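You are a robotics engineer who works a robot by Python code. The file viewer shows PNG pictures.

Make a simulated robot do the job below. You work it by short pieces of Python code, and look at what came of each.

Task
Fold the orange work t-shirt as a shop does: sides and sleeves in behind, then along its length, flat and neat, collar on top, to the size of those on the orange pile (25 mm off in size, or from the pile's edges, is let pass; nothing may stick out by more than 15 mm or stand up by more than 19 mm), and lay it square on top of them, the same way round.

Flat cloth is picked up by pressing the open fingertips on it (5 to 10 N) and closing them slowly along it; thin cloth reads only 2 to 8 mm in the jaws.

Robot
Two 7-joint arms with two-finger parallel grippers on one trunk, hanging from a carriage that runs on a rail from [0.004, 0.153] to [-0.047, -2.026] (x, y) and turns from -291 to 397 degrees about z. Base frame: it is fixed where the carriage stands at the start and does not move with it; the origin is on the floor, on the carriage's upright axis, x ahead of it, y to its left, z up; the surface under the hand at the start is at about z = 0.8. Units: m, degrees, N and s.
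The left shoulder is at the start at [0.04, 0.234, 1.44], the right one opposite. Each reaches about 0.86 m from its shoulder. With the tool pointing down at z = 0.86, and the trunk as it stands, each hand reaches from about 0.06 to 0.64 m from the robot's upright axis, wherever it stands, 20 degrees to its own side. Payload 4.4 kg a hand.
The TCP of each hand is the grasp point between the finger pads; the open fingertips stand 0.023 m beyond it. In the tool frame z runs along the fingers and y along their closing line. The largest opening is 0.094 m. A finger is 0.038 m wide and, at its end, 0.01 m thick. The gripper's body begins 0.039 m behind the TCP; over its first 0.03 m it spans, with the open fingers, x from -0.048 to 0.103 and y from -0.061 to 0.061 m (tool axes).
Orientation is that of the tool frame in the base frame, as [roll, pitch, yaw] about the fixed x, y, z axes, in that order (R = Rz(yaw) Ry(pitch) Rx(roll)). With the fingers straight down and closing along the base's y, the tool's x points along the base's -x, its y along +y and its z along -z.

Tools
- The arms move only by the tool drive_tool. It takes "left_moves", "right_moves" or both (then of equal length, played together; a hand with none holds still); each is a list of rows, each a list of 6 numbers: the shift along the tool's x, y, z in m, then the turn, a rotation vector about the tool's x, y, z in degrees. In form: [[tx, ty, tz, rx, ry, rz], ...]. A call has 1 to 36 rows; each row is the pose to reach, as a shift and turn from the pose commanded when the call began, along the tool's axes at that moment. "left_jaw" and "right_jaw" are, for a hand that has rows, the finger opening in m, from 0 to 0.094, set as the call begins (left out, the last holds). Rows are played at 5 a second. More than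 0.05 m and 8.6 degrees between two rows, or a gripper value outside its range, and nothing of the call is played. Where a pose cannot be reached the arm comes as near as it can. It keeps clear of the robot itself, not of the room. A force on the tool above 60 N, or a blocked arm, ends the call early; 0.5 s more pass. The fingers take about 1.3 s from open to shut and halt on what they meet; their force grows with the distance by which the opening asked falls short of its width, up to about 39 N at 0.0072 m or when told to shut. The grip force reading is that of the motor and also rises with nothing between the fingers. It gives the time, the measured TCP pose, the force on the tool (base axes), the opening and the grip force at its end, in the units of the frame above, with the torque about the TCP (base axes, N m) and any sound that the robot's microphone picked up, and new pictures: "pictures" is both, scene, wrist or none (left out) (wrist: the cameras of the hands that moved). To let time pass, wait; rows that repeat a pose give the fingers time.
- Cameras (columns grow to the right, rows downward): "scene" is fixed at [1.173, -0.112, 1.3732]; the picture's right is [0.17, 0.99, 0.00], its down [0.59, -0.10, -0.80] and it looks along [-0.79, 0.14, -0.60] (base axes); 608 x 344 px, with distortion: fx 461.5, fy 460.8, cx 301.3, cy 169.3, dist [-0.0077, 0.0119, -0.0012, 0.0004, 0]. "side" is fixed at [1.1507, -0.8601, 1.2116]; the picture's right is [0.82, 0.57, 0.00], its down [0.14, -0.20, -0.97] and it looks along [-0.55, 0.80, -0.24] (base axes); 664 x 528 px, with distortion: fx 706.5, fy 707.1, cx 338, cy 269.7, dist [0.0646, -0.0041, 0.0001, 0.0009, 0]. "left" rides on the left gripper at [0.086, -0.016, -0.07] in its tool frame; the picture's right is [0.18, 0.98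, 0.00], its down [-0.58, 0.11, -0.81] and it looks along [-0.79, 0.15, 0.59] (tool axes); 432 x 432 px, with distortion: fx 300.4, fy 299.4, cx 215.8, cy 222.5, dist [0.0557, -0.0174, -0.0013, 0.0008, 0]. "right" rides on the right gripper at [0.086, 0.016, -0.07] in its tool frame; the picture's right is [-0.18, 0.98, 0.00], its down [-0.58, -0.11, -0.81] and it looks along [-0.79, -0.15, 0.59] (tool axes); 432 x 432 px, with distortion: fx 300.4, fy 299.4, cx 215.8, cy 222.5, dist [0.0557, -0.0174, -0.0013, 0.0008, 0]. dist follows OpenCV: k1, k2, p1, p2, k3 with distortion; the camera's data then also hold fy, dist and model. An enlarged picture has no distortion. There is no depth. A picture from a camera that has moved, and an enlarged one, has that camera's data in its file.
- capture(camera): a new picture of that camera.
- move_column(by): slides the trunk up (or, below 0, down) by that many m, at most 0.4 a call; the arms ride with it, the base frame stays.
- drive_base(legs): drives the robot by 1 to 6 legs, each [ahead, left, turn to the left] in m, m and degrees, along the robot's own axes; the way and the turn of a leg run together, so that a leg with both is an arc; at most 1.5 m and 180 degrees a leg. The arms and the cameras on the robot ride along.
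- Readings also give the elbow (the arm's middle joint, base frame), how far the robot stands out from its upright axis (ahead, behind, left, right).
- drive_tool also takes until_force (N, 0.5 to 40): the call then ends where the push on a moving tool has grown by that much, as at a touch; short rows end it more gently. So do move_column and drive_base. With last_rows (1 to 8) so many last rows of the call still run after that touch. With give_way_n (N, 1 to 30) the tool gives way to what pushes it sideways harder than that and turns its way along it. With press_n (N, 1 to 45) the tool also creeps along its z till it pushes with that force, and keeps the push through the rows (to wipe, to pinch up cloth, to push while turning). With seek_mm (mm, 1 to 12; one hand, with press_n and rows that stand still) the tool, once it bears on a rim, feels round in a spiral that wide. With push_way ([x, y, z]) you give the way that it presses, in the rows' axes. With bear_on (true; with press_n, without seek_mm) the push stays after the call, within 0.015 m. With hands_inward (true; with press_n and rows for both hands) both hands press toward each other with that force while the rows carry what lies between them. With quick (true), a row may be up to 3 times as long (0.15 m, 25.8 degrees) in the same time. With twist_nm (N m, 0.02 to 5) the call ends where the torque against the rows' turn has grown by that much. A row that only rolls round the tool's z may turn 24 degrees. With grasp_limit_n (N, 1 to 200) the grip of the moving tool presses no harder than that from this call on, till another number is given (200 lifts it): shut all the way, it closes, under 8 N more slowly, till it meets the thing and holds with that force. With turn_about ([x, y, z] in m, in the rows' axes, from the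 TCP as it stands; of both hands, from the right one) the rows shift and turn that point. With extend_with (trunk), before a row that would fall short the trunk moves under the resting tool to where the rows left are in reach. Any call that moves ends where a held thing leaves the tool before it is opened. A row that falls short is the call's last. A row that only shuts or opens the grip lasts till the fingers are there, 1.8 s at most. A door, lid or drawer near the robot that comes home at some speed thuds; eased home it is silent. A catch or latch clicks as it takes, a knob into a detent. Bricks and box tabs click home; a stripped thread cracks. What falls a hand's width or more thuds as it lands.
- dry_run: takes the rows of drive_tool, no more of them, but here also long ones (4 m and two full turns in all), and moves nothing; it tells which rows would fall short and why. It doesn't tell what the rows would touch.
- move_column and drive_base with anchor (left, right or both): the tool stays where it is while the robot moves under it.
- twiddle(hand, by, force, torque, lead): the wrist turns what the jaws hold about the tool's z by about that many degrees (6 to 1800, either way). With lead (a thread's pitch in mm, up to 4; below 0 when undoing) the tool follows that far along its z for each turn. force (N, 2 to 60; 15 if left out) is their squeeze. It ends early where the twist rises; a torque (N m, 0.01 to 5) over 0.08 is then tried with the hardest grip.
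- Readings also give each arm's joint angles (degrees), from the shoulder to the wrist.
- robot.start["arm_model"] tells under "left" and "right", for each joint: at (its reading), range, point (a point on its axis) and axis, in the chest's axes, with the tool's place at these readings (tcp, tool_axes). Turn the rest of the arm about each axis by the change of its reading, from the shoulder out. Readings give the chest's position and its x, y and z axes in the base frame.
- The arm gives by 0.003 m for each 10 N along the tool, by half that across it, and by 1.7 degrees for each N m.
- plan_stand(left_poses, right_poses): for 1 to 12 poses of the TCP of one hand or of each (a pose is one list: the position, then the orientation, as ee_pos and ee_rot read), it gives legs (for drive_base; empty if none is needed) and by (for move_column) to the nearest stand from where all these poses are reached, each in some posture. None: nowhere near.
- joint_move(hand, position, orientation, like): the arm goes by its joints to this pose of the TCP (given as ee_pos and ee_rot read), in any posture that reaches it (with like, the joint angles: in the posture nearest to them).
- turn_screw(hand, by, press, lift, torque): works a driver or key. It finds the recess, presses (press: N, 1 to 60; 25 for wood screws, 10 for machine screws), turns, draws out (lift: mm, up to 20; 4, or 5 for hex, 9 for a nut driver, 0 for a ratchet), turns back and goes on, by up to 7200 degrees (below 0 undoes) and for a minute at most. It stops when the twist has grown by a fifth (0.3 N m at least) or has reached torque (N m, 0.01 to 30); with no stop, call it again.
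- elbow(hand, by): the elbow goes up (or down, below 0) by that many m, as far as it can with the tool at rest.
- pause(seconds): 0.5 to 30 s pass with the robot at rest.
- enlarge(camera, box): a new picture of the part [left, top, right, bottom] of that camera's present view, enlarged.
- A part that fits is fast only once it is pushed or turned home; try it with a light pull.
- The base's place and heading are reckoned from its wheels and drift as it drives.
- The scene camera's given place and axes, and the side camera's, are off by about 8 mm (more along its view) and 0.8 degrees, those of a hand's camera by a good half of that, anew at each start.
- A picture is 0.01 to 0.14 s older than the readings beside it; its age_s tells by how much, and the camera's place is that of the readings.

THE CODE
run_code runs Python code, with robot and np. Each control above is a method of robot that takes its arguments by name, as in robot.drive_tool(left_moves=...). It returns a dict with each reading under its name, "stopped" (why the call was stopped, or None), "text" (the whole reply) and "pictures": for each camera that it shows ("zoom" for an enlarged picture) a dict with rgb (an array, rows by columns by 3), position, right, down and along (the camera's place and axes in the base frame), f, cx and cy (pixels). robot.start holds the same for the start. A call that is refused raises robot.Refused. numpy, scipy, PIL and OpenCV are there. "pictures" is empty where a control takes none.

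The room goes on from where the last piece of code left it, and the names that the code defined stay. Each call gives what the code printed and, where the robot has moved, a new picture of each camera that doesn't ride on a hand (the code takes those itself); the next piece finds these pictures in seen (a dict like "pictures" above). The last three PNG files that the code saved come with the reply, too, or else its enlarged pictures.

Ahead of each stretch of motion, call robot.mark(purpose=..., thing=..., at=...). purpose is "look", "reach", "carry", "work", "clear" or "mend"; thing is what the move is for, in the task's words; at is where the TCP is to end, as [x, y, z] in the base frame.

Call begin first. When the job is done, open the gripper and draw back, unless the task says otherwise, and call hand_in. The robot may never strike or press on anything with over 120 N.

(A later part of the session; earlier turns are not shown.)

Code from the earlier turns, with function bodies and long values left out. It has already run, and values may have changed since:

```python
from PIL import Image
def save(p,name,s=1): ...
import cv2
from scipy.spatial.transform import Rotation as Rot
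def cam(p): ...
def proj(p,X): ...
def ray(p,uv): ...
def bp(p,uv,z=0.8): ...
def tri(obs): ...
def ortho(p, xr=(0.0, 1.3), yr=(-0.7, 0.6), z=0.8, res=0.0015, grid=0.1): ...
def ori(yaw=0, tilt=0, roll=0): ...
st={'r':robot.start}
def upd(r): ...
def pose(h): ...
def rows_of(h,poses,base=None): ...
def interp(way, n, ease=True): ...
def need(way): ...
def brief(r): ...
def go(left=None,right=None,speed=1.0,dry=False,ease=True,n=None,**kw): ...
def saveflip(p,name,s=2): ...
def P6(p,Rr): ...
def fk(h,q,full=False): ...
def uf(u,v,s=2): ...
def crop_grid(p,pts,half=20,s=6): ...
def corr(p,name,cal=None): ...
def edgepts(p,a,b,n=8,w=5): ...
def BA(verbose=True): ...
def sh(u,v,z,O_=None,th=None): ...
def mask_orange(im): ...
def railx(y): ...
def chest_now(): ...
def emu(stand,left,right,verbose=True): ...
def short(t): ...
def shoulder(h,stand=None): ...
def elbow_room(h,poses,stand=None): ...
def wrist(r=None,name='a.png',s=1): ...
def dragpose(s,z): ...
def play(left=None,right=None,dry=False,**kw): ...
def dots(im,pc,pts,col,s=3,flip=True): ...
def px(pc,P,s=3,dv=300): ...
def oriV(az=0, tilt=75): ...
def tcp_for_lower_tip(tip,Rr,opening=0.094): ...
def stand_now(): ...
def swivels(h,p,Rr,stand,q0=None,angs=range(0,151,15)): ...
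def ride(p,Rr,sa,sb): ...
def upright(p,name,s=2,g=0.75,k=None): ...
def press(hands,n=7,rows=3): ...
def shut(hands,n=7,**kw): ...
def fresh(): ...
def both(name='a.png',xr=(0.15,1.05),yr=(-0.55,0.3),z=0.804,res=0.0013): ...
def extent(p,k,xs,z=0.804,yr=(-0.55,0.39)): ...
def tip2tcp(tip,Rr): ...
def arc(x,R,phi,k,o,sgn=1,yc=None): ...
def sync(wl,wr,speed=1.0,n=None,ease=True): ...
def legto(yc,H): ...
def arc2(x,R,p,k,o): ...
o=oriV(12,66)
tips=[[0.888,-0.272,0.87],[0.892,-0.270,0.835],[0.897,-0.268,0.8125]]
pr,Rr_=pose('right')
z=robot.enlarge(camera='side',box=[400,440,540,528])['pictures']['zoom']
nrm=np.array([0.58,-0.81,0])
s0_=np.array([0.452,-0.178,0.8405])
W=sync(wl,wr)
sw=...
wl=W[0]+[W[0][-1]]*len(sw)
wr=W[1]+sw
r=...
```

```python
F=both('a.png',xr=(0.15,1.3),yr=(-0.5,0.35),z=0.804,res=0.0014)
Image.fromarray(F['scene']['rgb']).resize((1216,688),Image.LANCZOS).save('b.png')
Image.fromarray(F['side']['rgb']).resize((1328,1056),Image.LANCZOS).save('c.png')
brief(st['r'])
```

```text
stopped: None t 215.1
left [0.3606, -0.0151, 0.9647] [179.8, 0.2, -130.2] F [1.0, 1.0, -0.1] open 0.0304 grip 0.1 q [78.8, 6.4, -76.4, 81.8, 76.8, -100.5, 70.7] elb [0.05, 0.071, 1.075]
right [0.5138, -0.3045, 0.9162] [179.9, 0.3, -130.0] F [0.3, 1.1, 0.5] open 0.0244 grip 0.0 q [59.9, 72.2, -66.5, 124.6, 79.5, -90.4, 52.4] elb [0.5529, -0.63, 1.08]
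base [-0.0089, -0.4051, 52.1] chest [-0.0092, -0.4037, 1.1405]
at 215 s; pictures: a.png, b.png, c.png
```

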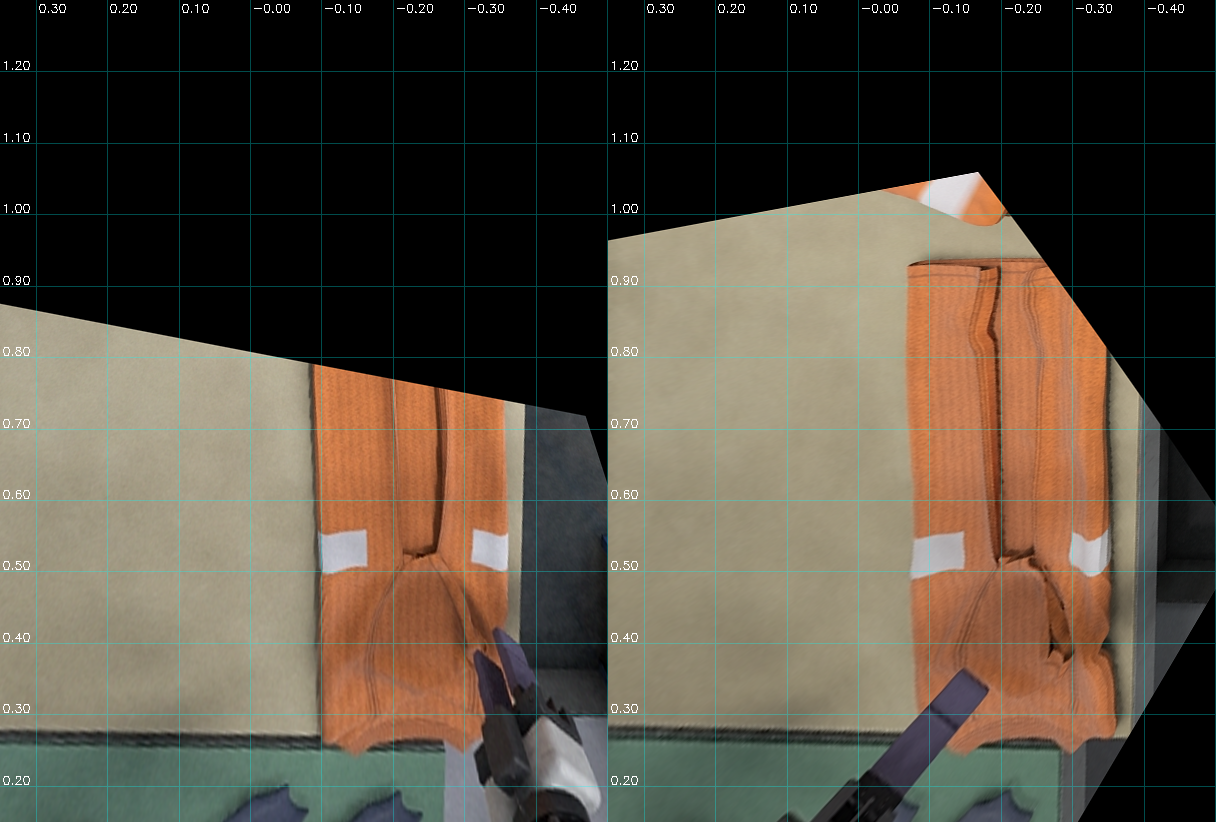

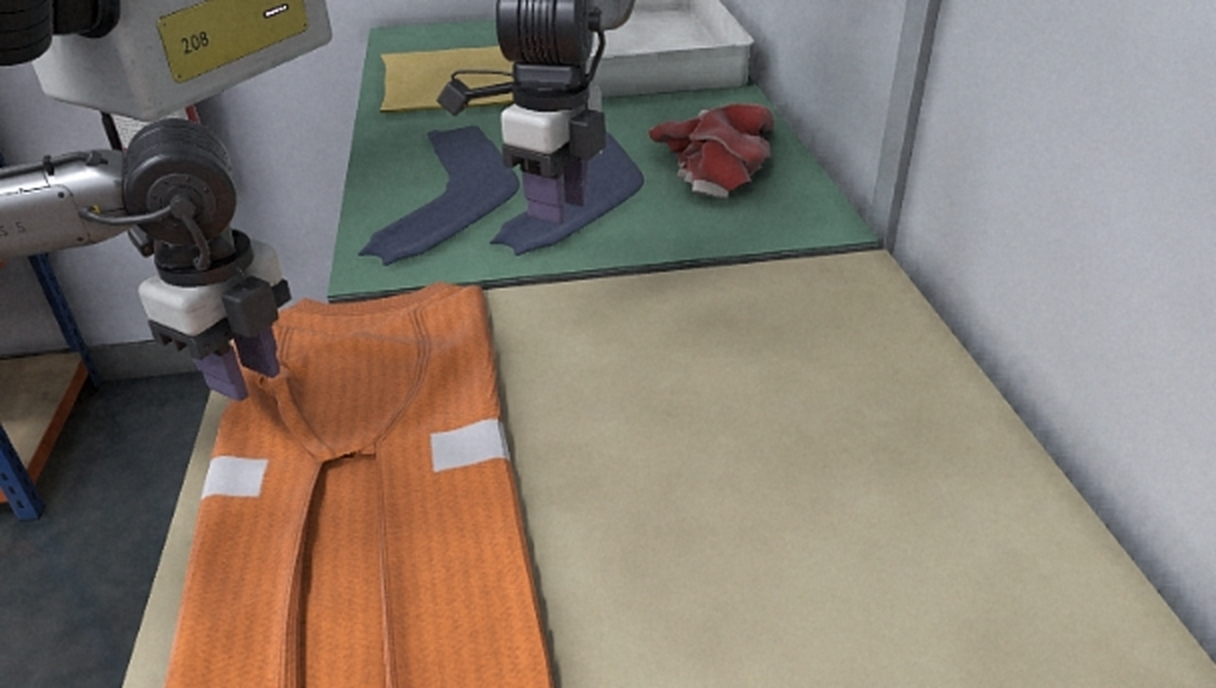

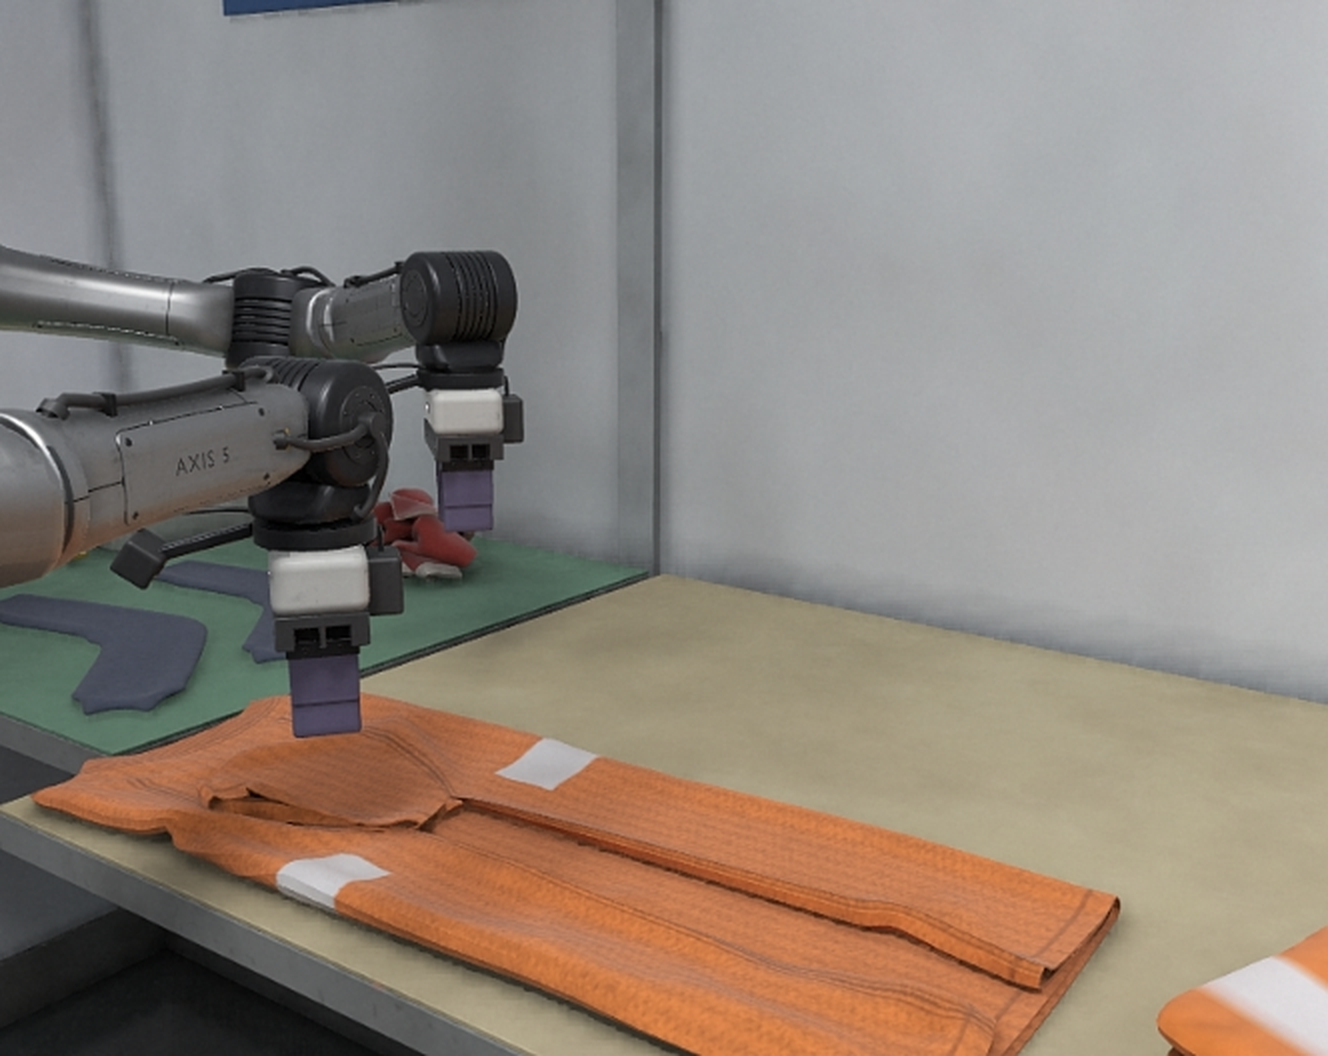

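```python
print(extent(F['scene'],'scene',[0.3,0.4,0.5,0.6,0.7,0.73],0.804))
for a in np.linspace(0,1,5):
    s=(-0.404+a*(0.179),52*(1-a),1.14)
    print(s,elbow_room('left',[pose('left')],s),elbow_room('right',[pose('right')],s))
print([ (j['range']) for j in robot.start['arm_model']['left']['joints']] if 'joints' in robot.start['arm_model']['left'] else robot.start['arm_model']['left'])
z=robot.enlarge(camera='scene',box=[60,230,300,344]);Image.fromarray(z['pictures']['zoom']['rgb']).save('a.png')
```

```text
scene x=0.30 y -0.100 .. -0.327
scene x=0.40 y -0.097 .. -0.341
scene x=0.50 y -0.122 .. -0.360
scene x=0.60 y -0.093 .. -0.359
scene x=0.70 y -0.091 .. -0.356
scene x=0.73 y -0.090 .. -0.356
None
(np.float64(-0.404), np.float64(52.0), 1.14) reach max 0.571, elbow y max 0.079, z min 0.929 reach max 0.383, elbow y max -0.143, z min 0.813
(np.float64(-0.35925), np.float64(39.0), 1.14) reach max 0.504, elbow y max 0.160, z min 0.889 reach max 0.407, elbow y max -0.146, z min 0.822
(np.float64(-0.3145), np.float64(26.0), 1.14) reach max 0.440, elbow y max 0.224, z min 0.860 reach max 0.436, elbow y max -0.146, z min 0.833
(np.float64(-0.26975000000000005), np.float64(13.0), 1.14) reach max 0.381, elbow y max 0.270, z min 0.839 reach max 0.470, elbow y max -0.144, z min 0.847
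(np.float64(-0.22500000000000003), np.float64(0.0), 1.14) reach max 0.327, elbow y max 0.299, z min 0.824 reach max 0.506, elbow y max -0.141, z min 0.864
{'at': [20.3, -6.88, 10.35, 96.24, -10.96, -114.87, -12.09], 'range': [[-66.0, 170.0], [-23.0, 147.0], [-147.0, 147.0], [2.0, 144.0], [-164.0, 164.0], [-115.0, 115.0], [-172.0, 172.0]], 'point': [[0.04, 0.1614, 0.0], [0.04, 0.2344, 0.0], [0.0787, 0.2209, -0.1046], [0.1981, 0.1951, -0.3387], [0.3044, 0.2118, -0.3227], [0.5007, 0.2539, -0.2297], [0.5007, 0.2539, -0.2847]], 'axis': [[0.0, -1.0, 0.0], [0.9379, 0.0, 0.3469], [-0.3444, 0.1197, 0.9311], [0.1276, -0.9767, 0.1728], [-0.8872, -0.1903, -0.4204], [0.2096, -0.9778, 0.0002], [0.0001, 0.0003, 1.0]], 'slides': [False, False, False, False, False, False, False], 'tcp': [0.5007, 0.2539, -0.3917], 'tool_axes': [[-1.0, -0.0001, 0.0001], [-0.0001, 1.0, -0.0003], [-0.0001, -0.0003, -1.0]]}
at 215 s; pictures: a.png
```

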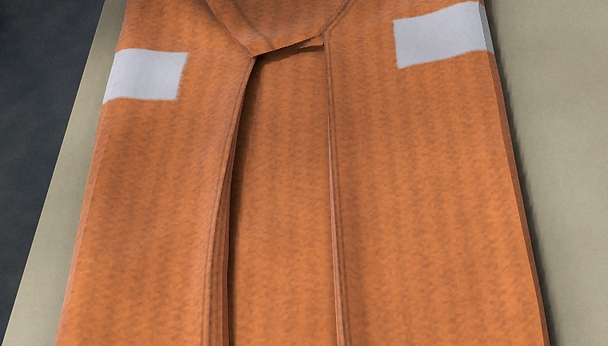

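```python
robot.mark(purpose='reach',thing='side edges of the orange t-shirt near the hem',at=[0.72,-0.105,0.83])
r=upd(robot.drive_base(legs=[legto(-0.224,0)],anchor='both'));brief(r)
R15=ori(0,12)
pL=np.array([0.722,-0.1045,0.85]);pR=np.array([0.722,-0.3415,0.85])
L,Rr_=sync([(pL+[-0.04,0,0.05],R15),(pL,R15)],[(pR+[-0.04,0,0.05],R15),(pR,R15)])
print(len(L),elbow_room('left',L),elbow_room('right',Rr_))
play(L+[(pL-[0,0,0.028],R15)],Rr_+[(pR-[0,0,0.028],R15)],dry=True)
```

```text
stopped: None t 222.9
left [0.3566, -0.0093, 0.9646] [-179.9, 0.3, -129.5] F [1.0, 0.8, 0.1] open 0.0304 grip 0.1 q [68.1, 53.2, -67.2, 135.7, 84.1, -102.7, 129.2] elb [0.264, 0.296, 1.059]
right [0.5146, -0.297, 0.9157] [179.9, -0.3, -129.5] F [1.3, -0.2, -0.2] open 0.0244 grip 0.0 q [72.8, 25.9, -76.5, 97.8, 75.5, -97.8, 19.2] elb [0.375, -0.59, 1.043]
base [-0.0033, -0.2215, 0.3] chest [-0.0057, -0.2233, 1.1396]
11 reach max 0.679, elbow y max 0.295, z min 0.826 reach max 0.675, elbow y max -0.142, z min 0.868
every row is in reach
at 223 s; pictures: scene, side
```

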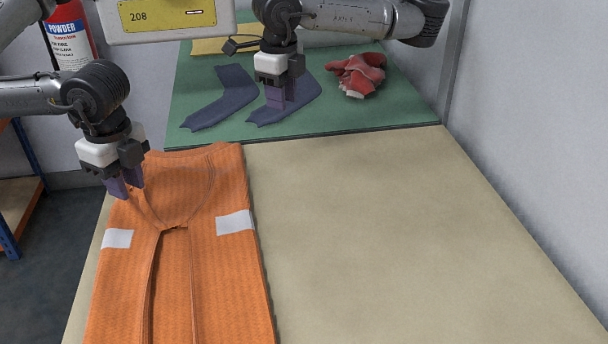

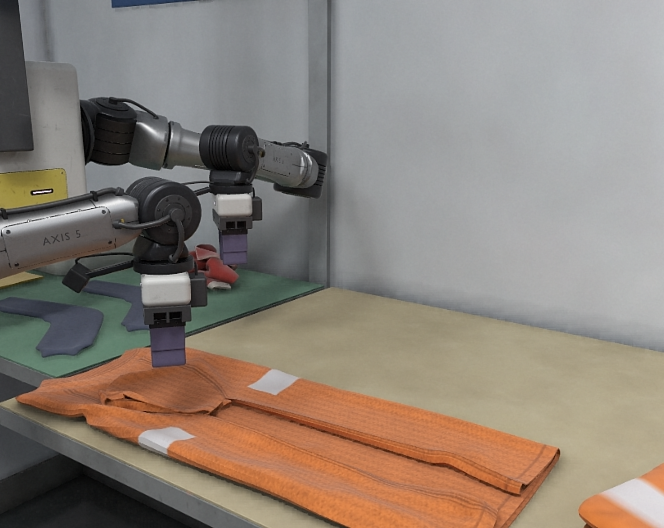

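```python
r=play(L,Rr_,left_jaw=0.036,right_jaw=0.036,pictures='both')
ims=wrist(r,'a.png',1.5)
Image.fromarray(np.hstack([ortho(corr(r['pictures'][h],h),xr=(0.62,1.12),yr=(-0.45,0.0),z=0.806,res=0.0008,grid=0.05) for h in('left','right')])).save('b.png')
```

```text
stopped: None t 225.8
left [0.7225, -0.1042, 0.8506] [180.0, 12.0, 179.9] F [0.2, -0.5, 1.0] open 0.0364 grip 0.1 q [74.3, 7.6, -76.1, 40.0, 64.8, -75.1, 31.5] elb [0.395, 0.035, 1.045]
right [0.7224, -0.3417, 0.8499] [179.8, 12.0, 180.0] F [1.7, -0.4, 0.9] open 0.0364 grip 0.0 q [72.2, 9.6, -71.0, 42.8, 60.3, -77.2, 32.2] elb [0.397, -0.487, 1.035]
base [-0.0033, -0.2215, 0.3] chest [-0.0054, -0.2231, 1.1397]
at 226 s; pictures: scene, side, a.png, b.png
```

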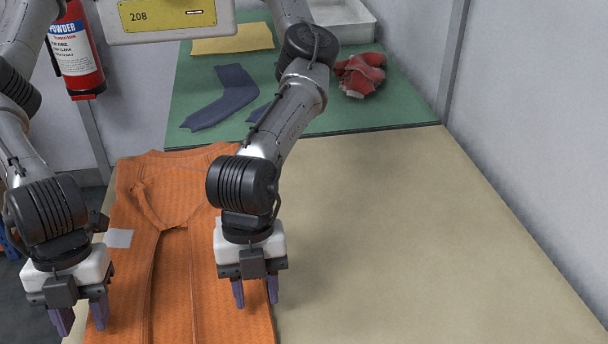

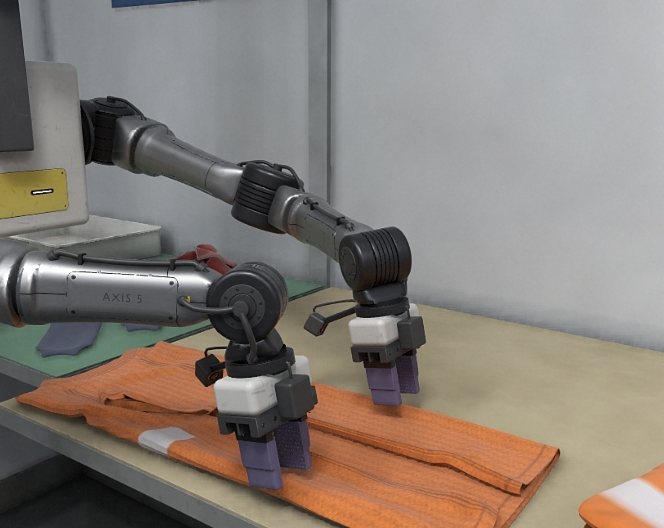

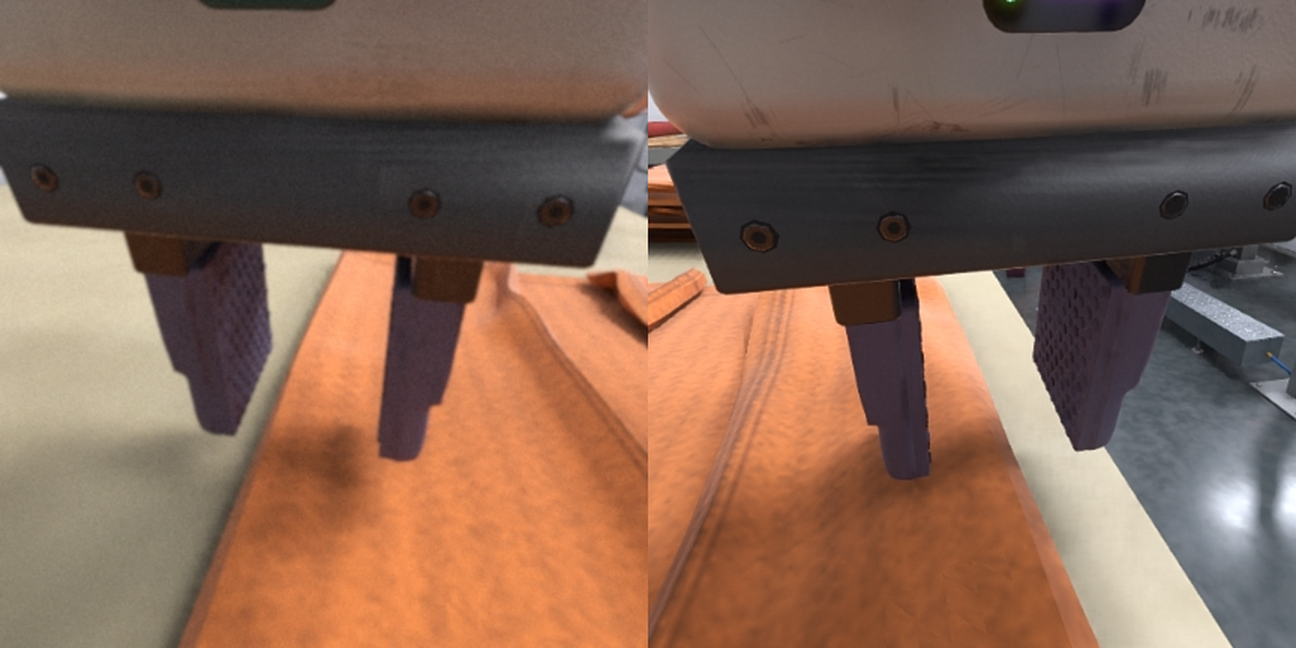

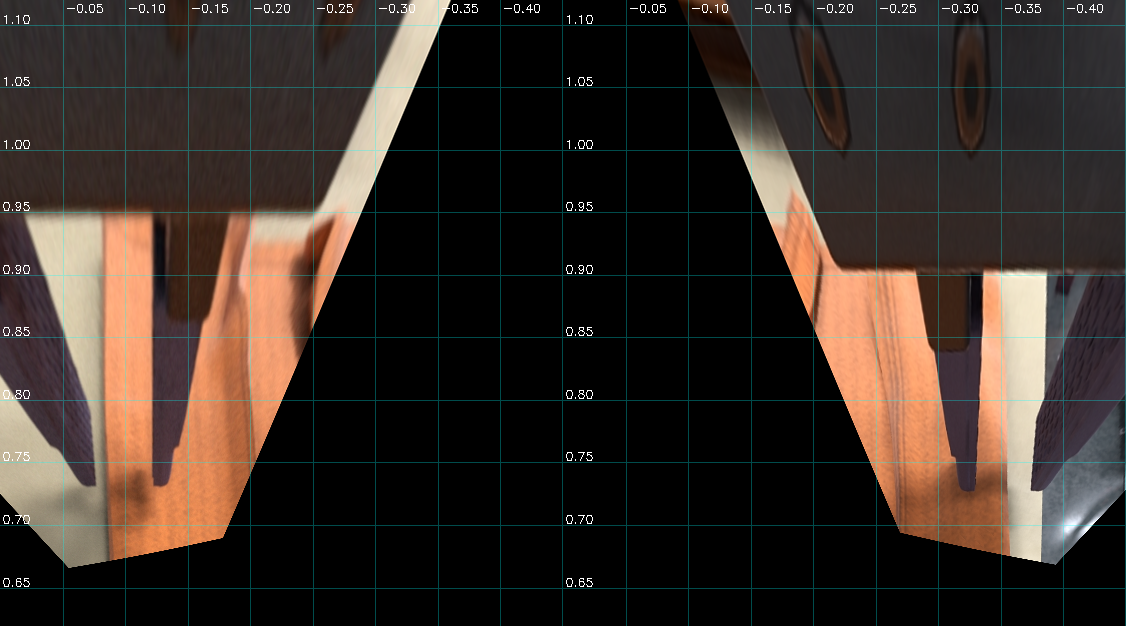

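```python
r=go(left=[([0.722,-0.102,0.8275],R15)],right=[([0.722,-0.3365,0.8275],R15)],n=3)
press(['left','right'])
r=shut(['left','right'],pictures='wrist');ims=wrist(r,'a.png',1.5)
```

```text
stopped: None t 226.8
left [0.723, -0.1032, 0.8301] [-179.8, 12.0, 179.8] F [-0.9, 0.1, 5.6] open 0.0362 grip 0.0 q [72.7, 6.7, -75.9, 37.4, 64.3, -72.9, 30.1] elb [0.393, 0.029, 1.036]
right [0.7231, -0.3361, 0.8299] [-179.8, 11.9, -179.9] F [-0.5, -0.5, 6.2] open 0.0364 grip 0.0 q [71.0, 7.7, -71.1, 39.5, 59.4, -75.2, 31.2] elb [0.395, -0.4739, 1.027]
base [-0.0033, -0.2215, 0.3] chest [-0.0047, -0.2232, 1.14]
stopped: None t 228.5
left [0.7239, -0.1026, 0.8302] [-179.7, 12.1, -179.8] F [-0.7, -1.7, 7.5] open 0.0036 grip 38.8 q [72.7, 6.6, -75.7, 37.2, 64.2, -72.9, 30.3] elb [0.393, 0.028, 1.036]
right [0.7236, -0.3354, 0.83] [-179.9, 11.9, -179.9] F [0.4, -0.1, 5.9] open 0.0036 grip 39.0 q [71.0, 7.6, -71.0, 39.4, 59.5, -75.2, 31.2] elb [0.395, -0.4739, 1.027]
base [-0.0033, -0.2215, 0.3] chest [-0.0045, -0.2229, 1.1398]
at 229 s; pictures: scene, side, a.png
```

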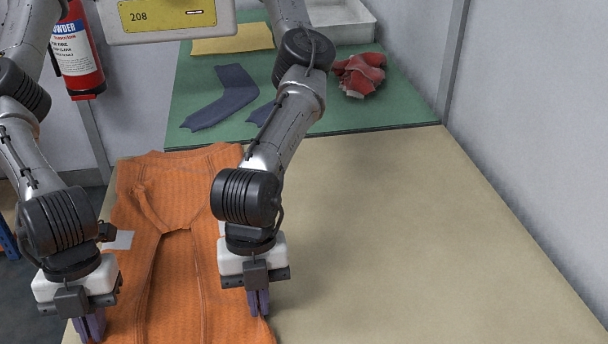

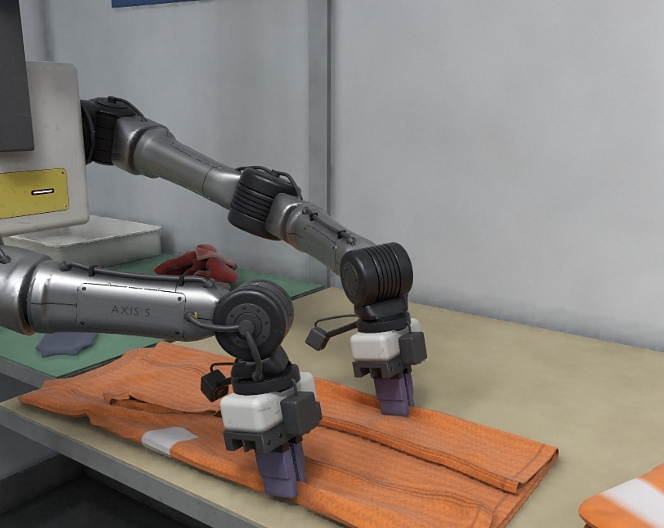

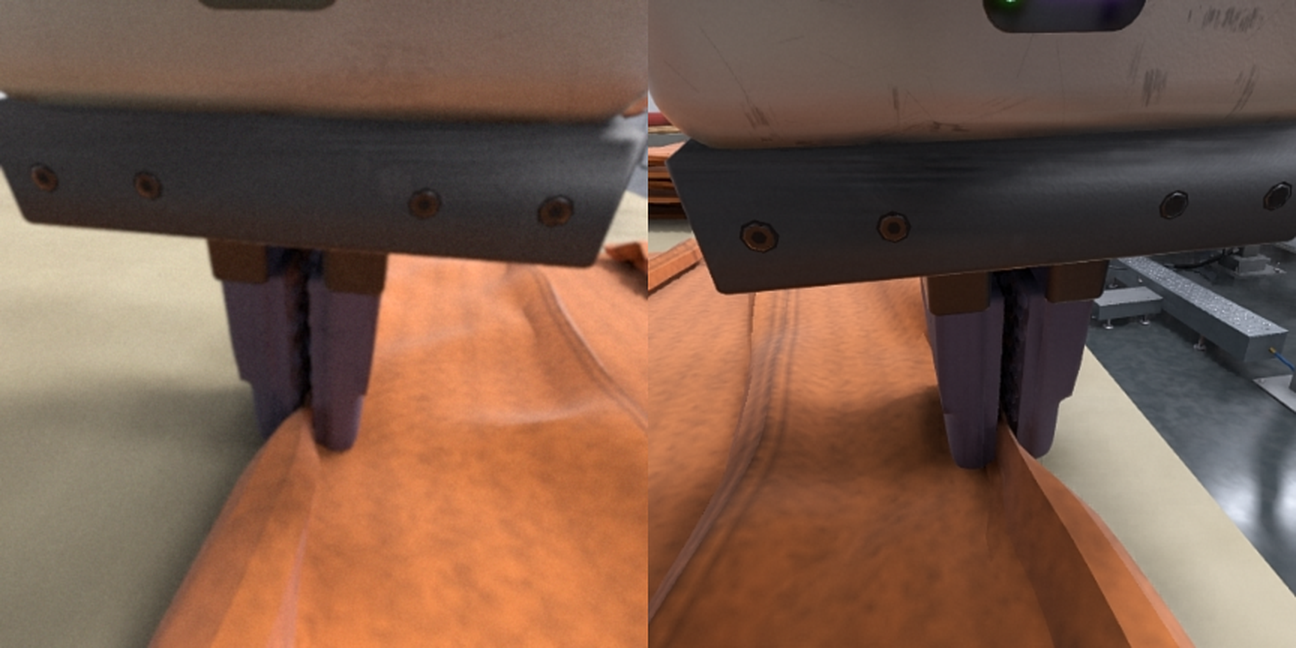

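```python
robot.mark(purpose='work',thing='lower half of the orange t-shirt (start of the length fold)',at=[0.472,-0.103,0.85])
way=[(0.702,0.885,12),(0.66,0.925,10),(0.60,0.945,6),(0.54,0.918,3),(0.472,0.852,0)]
wl=[([x,np.interp(x,[0.47,0.66,0.72],[-0.102,-0.099,-0.102]),z],ori(0,t)) for x,z,t in way]
wr=[([x,np.interp(x,[0.47,0.66,0.72],[-0.344,-0.340,-0.336]),z],ori(0,t)) for x,z,t in way]
L,Rr_=sync(wl,wr,speed=0.7)
print(len(L),elbow_room('left',L),elbow_room('right',Rr_))
if play(L,Rr_,dry=True):
    r=play(L,Rr_)
    F=both('a.png',xr=(0.15,1.0),yr=(-0.45,0.05),z=0.804,res=0.001)
```

```text
Traceback (most recent call last):
  File "code88", line 5, in <module>
    L,Rr_=sync(wl,wr,speed=0.7)
          ~~~~^^^^^^^^^^^^^^^^^
  File "code61", line 4, in sync
    d=[max(need(WL[i:i+2]),need(WR[i:i+2]),1e-6) for i in range(len(WL)-1)];s=np.r_[0,np.cumsum(d)]
           ~~~~^^^^^^^^^^^
  File "code4", line 26, in need
    return sum(max(np.linalg.norm(way[i+1][0]-way[i][0])/0.05,np.degrees((way[i][1].inv()*way[i+1][1]).magnitude())/8.6) for i in range(len(way)-1))
  File "code4", line 26, in <genexpr>
    return sum(max(np.linalg.norm(way[i+1][0]-way[i][0])/0.05,np.degrees((way[i][1].inv()*way[i+1][1]).magnitude())/8.6) for i in range(len(way)-1))
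                                  ~~~~~~~~~~~^~~~~~~~~~
TypeError: unsupported operand type(s) for -: 'list' and 'list'
at 229 s; pictures: none, as the robot has not moved
```

```python
_sync0=sync
def sync(wl,wr,**k): return _sync0([(np.array(p,float),R) for p,R in wl],[(np.array(p,float),R) for p,R in wr],**k)
L,Rr_=sync(wl,wr,speed=0.7)
print(len(L),elbow_room('left',L),elbow_room('right',Rr_))
if play(L,Rr_,dry=True):
    r=play(L,Rr_)
    F=both('a.png',xr=(0.15,1.0),yr=(-0.45,0.05),z=0.804,res=0.001)
```

```text
13 reach max 0.675, elbow y max 0.198, z min 0.817 reach max 0.672, elbow y max -0.138, z min 0.815
every row is in reach
stopped: None t 232.1
left [0.4704, -0.1015, 0.8486] [179.8, -0.2, -179.8] F [2.3, -1.7, 2.8] open 0.0036 grip 38.9 q [63.2, 32.9, -76.7, 106.4, 68.2, -94.7, 69.6] elb [0.329, 0.192, 0.997]
right [0.4708, -0.3441, 0.8494] [-179.9, 0.4, 179.8] F [0.9, 1.8, 2.0] open 0.0036 grip 39.3 q [58.5, 33.3, -70.6, 107.8, 65.0, -98.3, 68.8] elb [0.325, -0.635, 0.977]
base [-0.0033, -0.2215, 0.3] chest [-0.0048, -0.2232, 1.1402]
at 232 s; pictures: scene, side, a.png
```

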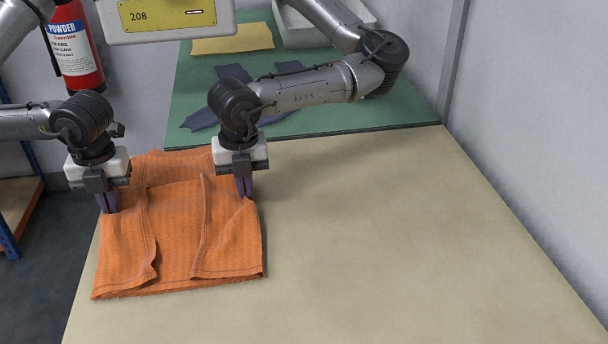

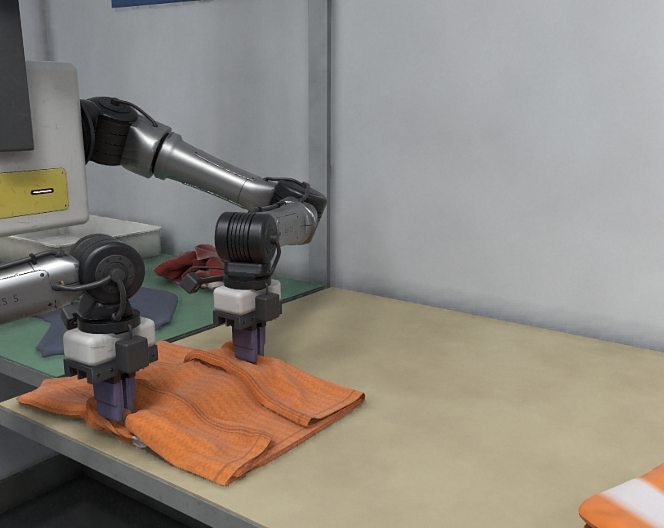

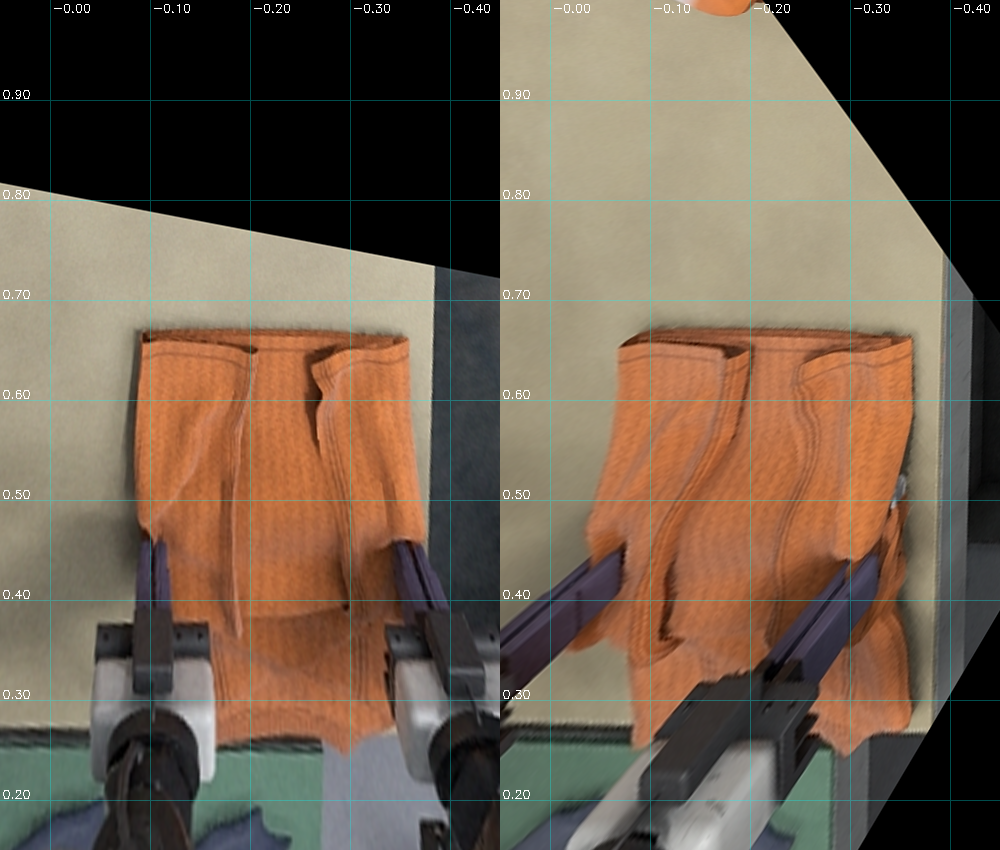

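```python
RL=ori(-90);RR=ori(90)
robot.mark(purpose='reach',thing='hem corners of the orange t-shirt',at=[0.653,-0.116,0.83])
pl,Rl0=pose('left');pr,Rr0=pose('right')
L,Rr_=sync([(pl+[0.005,0,0.05],ori(-3)),([0.57,-0.11,0.915],ori(-48)),([0.645,-0.116,0.885],ori(-86)),([0.653,-0.116,0.852],RL)],
           [(pr+[0.005,0,0.05],ori(3)),([0.57,-0.333,0.915],ori(48)),([0.645,-0.323,0.885],ori(86)),([0.653,-0.323,0.852],RR)])
L=[(pl+[0,0,0.001],Rl0),(pl+[0,0,0.003],Rl0)]+L;Rr_=[(pr+[0,0,0.001],Rr0),(pr+[0,0,0.003],Rr0)]+Rr_
print(len(L),elbow_room('left',L),elbow_room('right',Rr_))
if play(L,Rr_,dry=True):
    r=play(L,Rr_,left_jaw=0.036,right_jaw=0.036,pictures='wrist')
    ims=wrist(r,'a.png',1.5)
    Image.fromarray(np.hstack([ortho(corr(r['pictures'][h],h),xr=(0.45,0.8),yr=(-0.45,0.0),z=0.805,res=0.0007,grid=0.05) for h in('left','right')])).save('b.png')
```

```text
18 reach max 0.646, elbow y max 0.201, z min 0.816 reach max 0.642, elbow y max -0.135, z min 0.814
every row is in reach
stopped: None t 237.1
left [0.6515, -0.117, 0.852] [179.9, -0.1, 89.9] F [1.2, -1.5, 1.2] open 0.0356 grip 0.0 q [74.4, 14.2, -81.1, 57.4, 74.4, -86.0, -48.1] elb [0.39, 0.077, 1.0451]
right [0.6526, -0.323, 0.8507] [179.8, -0.1, -90.1] F [-0.2, -0.4, 0.3] open 0.0364 grip 0.0 q [72.5, 14.8, -77.3, 58.0, 71.5, -88.0, -47.6] elb [0.393, -0.519, 1.035]
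base [-0.0033, -0.2215, 0.3] chest [-0.0051, -0.2231, 1.1397]
at 237 s; pictures: scene, side, a.png, b.png
```

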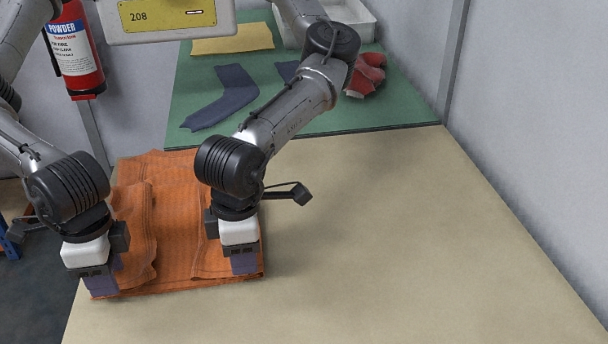

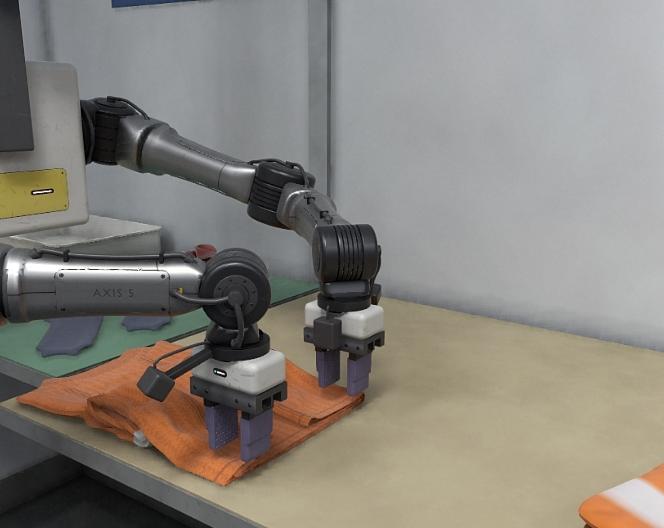

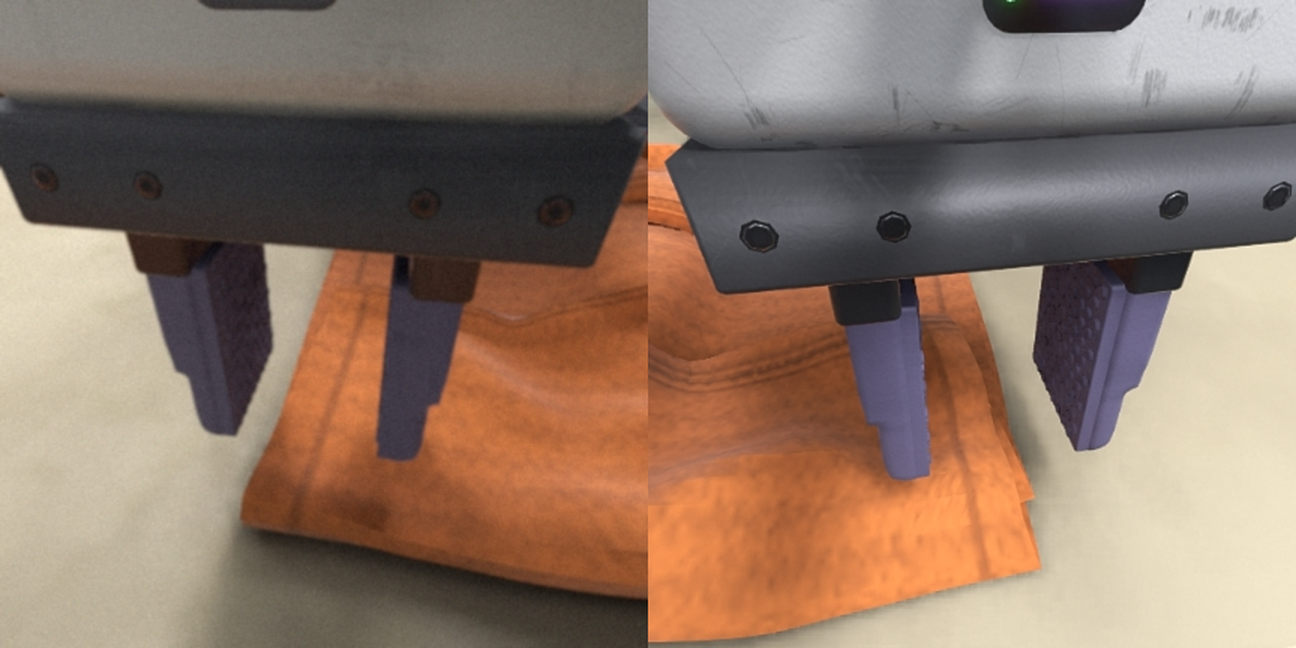

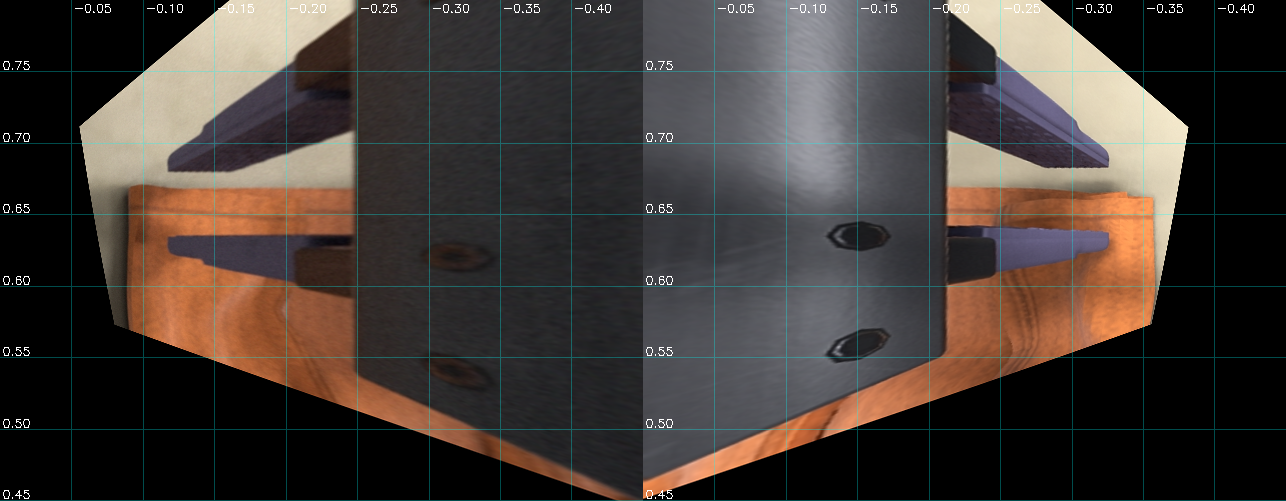

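```python
r=go(left=[([0.652,-0.113,0.824],RL)],right=[([0.647,-0.328,0.824],RR)],n=3)
press(['left','right'])
r=shut(['left','right'],pictures='wrist');ims=wrist(r,'a.png',1.5)
```

```text
stopped: None t 238.2
left [0.6534, -0.1132, 0.8272] [180.0, 0.0, 89.9] F [0.9, -0.5, 7.1] open 0.0356 grip 0.6 q [72.4, 13.5, -81.2, 54.9, 73.5, -83.9, -49.7] elb [0.387, 0.073, 1.033]
right [0.6479, -0.3273, 0.8265] [-180.0, 0.4, -89.7] F [1.0, 1.5, 5.9] open 0.0364 grip 0.1 q [70.2, 15.5, -77.4, 58.5, 70.5, -85.7, -48.2] elb [0.387, -0.524, 1.022]
base [-0.0033, -0.2215, 0.3] chest [-0.0046, -0.2232, 1.1399]
stopped: None t 239.8
left [0.6538, -0.1135, 0.8272] [179.9, 0.2, 89.9] F [-0.4, -1.2, 8.0] open 0.0034 grip 39.2 q [72.4, 13.6, -81.1, 54.9, 73.5, -83.7, -49.8] elb [0.387, 0.073, 1.032]
right [0.6483, -0.3275, 0.8265] [179.8, 0.2, -89.8] F [-1.0, 0.2, 6.9] open 0.005 grip 39.1 q [70.3, 15.4, -77.4, 58.2, 70.5, -86.0, -48.1] elb [0.388, -0.523, 1.022]
base [-0.0033, -0.2215, 0.3] chest [-0.0045, -0.2233, 1.1398]
at 240 s; pictures: scene, side, a.png
```

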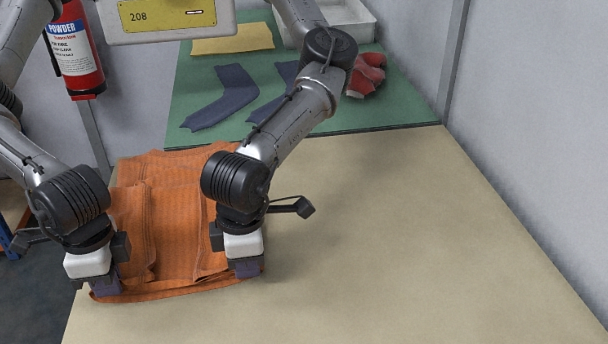

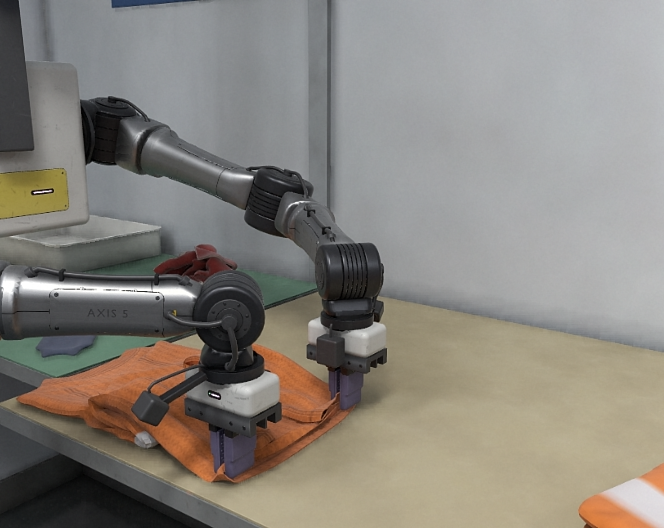

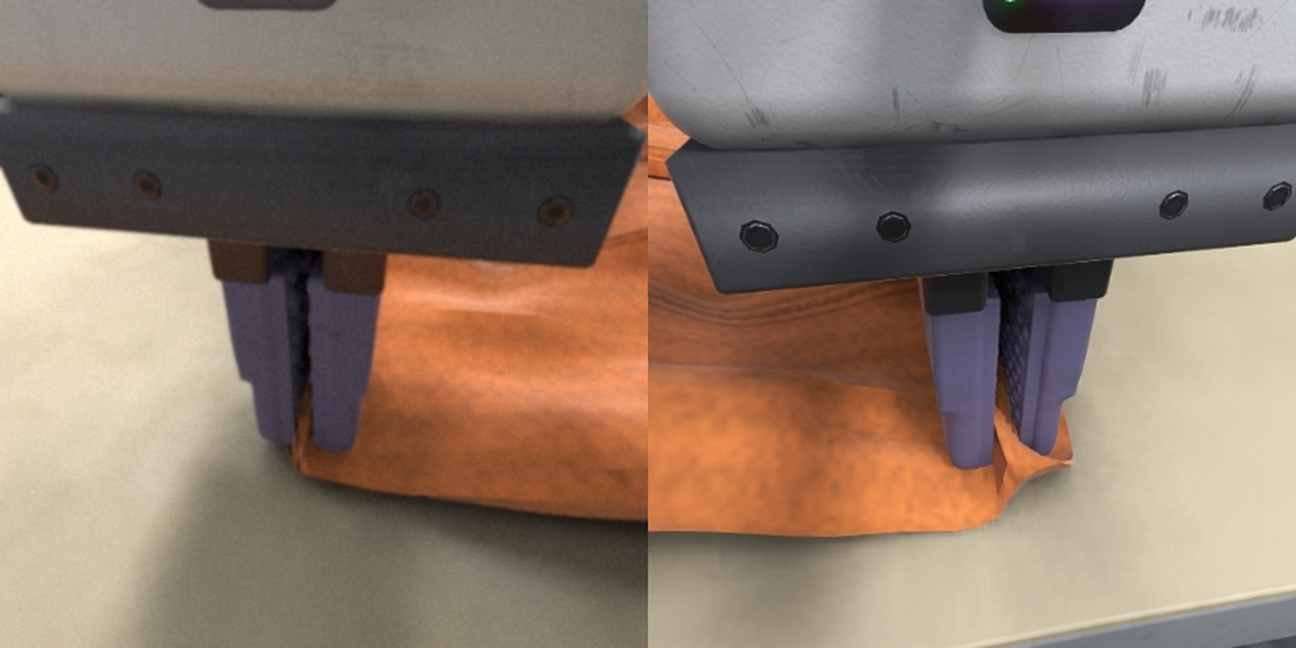

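```python
F=fresh()
extent(F['scene'],'scene',[0.275,0.29,0.31,0.33,0.35],0.806)
# where the cameras see the closed fingertips (drift check)
pc=corr(F['scene'],'scene')
z=robot.enlarge(camera='scene',box=[70,220,290,344])['pictures']['zoom'];zc=corr(z,'scene')
im=z['rgb'].copy()
for h in('left','right'):
    p,R=pose(h)
    for sx in(-0.019,0.019):
        q=p+R.apply([sx,0,0.023])+[0.012,0,0];u,v=proj(zc,q[None])[0];cv2.circle(im,(int(round(u)),int(round(v))),2,(0,255,0),-1)
Image.fromarray(im).resize((im.shape[1]*2,im.shape[0]*2),Image.LANCZOS).save('a.png')
def lean(R,a): return Rot.from_euler('y',-a,degrees=True)*R
way=[(0.625,1.07,0),(0.585,1.10,0),(0.50,1.08,6),(0.39,1.005,18),(0.305,0.895,30),(0.282,0.835,35)]
def hemway(yl,yr):
    wl=[tip2tcp([x,np.interp(x,[0.28,0.65],[yl,-0.1135]),z],lean(RL,a)) for x,z,a in way]
    wr=[tip2tcp([x,np.interp(x,[0.28,0.65],[yr,-0.3275]),z],lean(RR,a)) for x,z,a in way]
    return wl,wr
wl,wr=hemway(-0.121,-0.337)
emu((-0.2233,0.3,1.32),[(pose('left')[0]+[0,0,0.18],RL)]+wl,[(pose('right')[0]+[0,0,0.18],RR)]+wr)
print(elbow_room('left',wl,(-0.2233,0.3,1.32)),elbow_room('right',wr,(-0.2233,0.3,1.32)))
```

```text
scene x=0.28 y -0.106 .. -0.334
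scene x=0.29 y -0.114 .. -0.365
scene x=0.31 y -0.172 .. -0.364
scene x=0.33 y -0.180 .. -0.362
scene x=0.35 y -0.186 .. -0.360
(-0.2233, 0.3, 1.32) every row is in reach
reach max 0.608, elbow y max 0.208, z min 0.955 reach max 0.606, elbow y max -0.095, z min 0.954
at 240 s; pictures: scene, side, a.png
```

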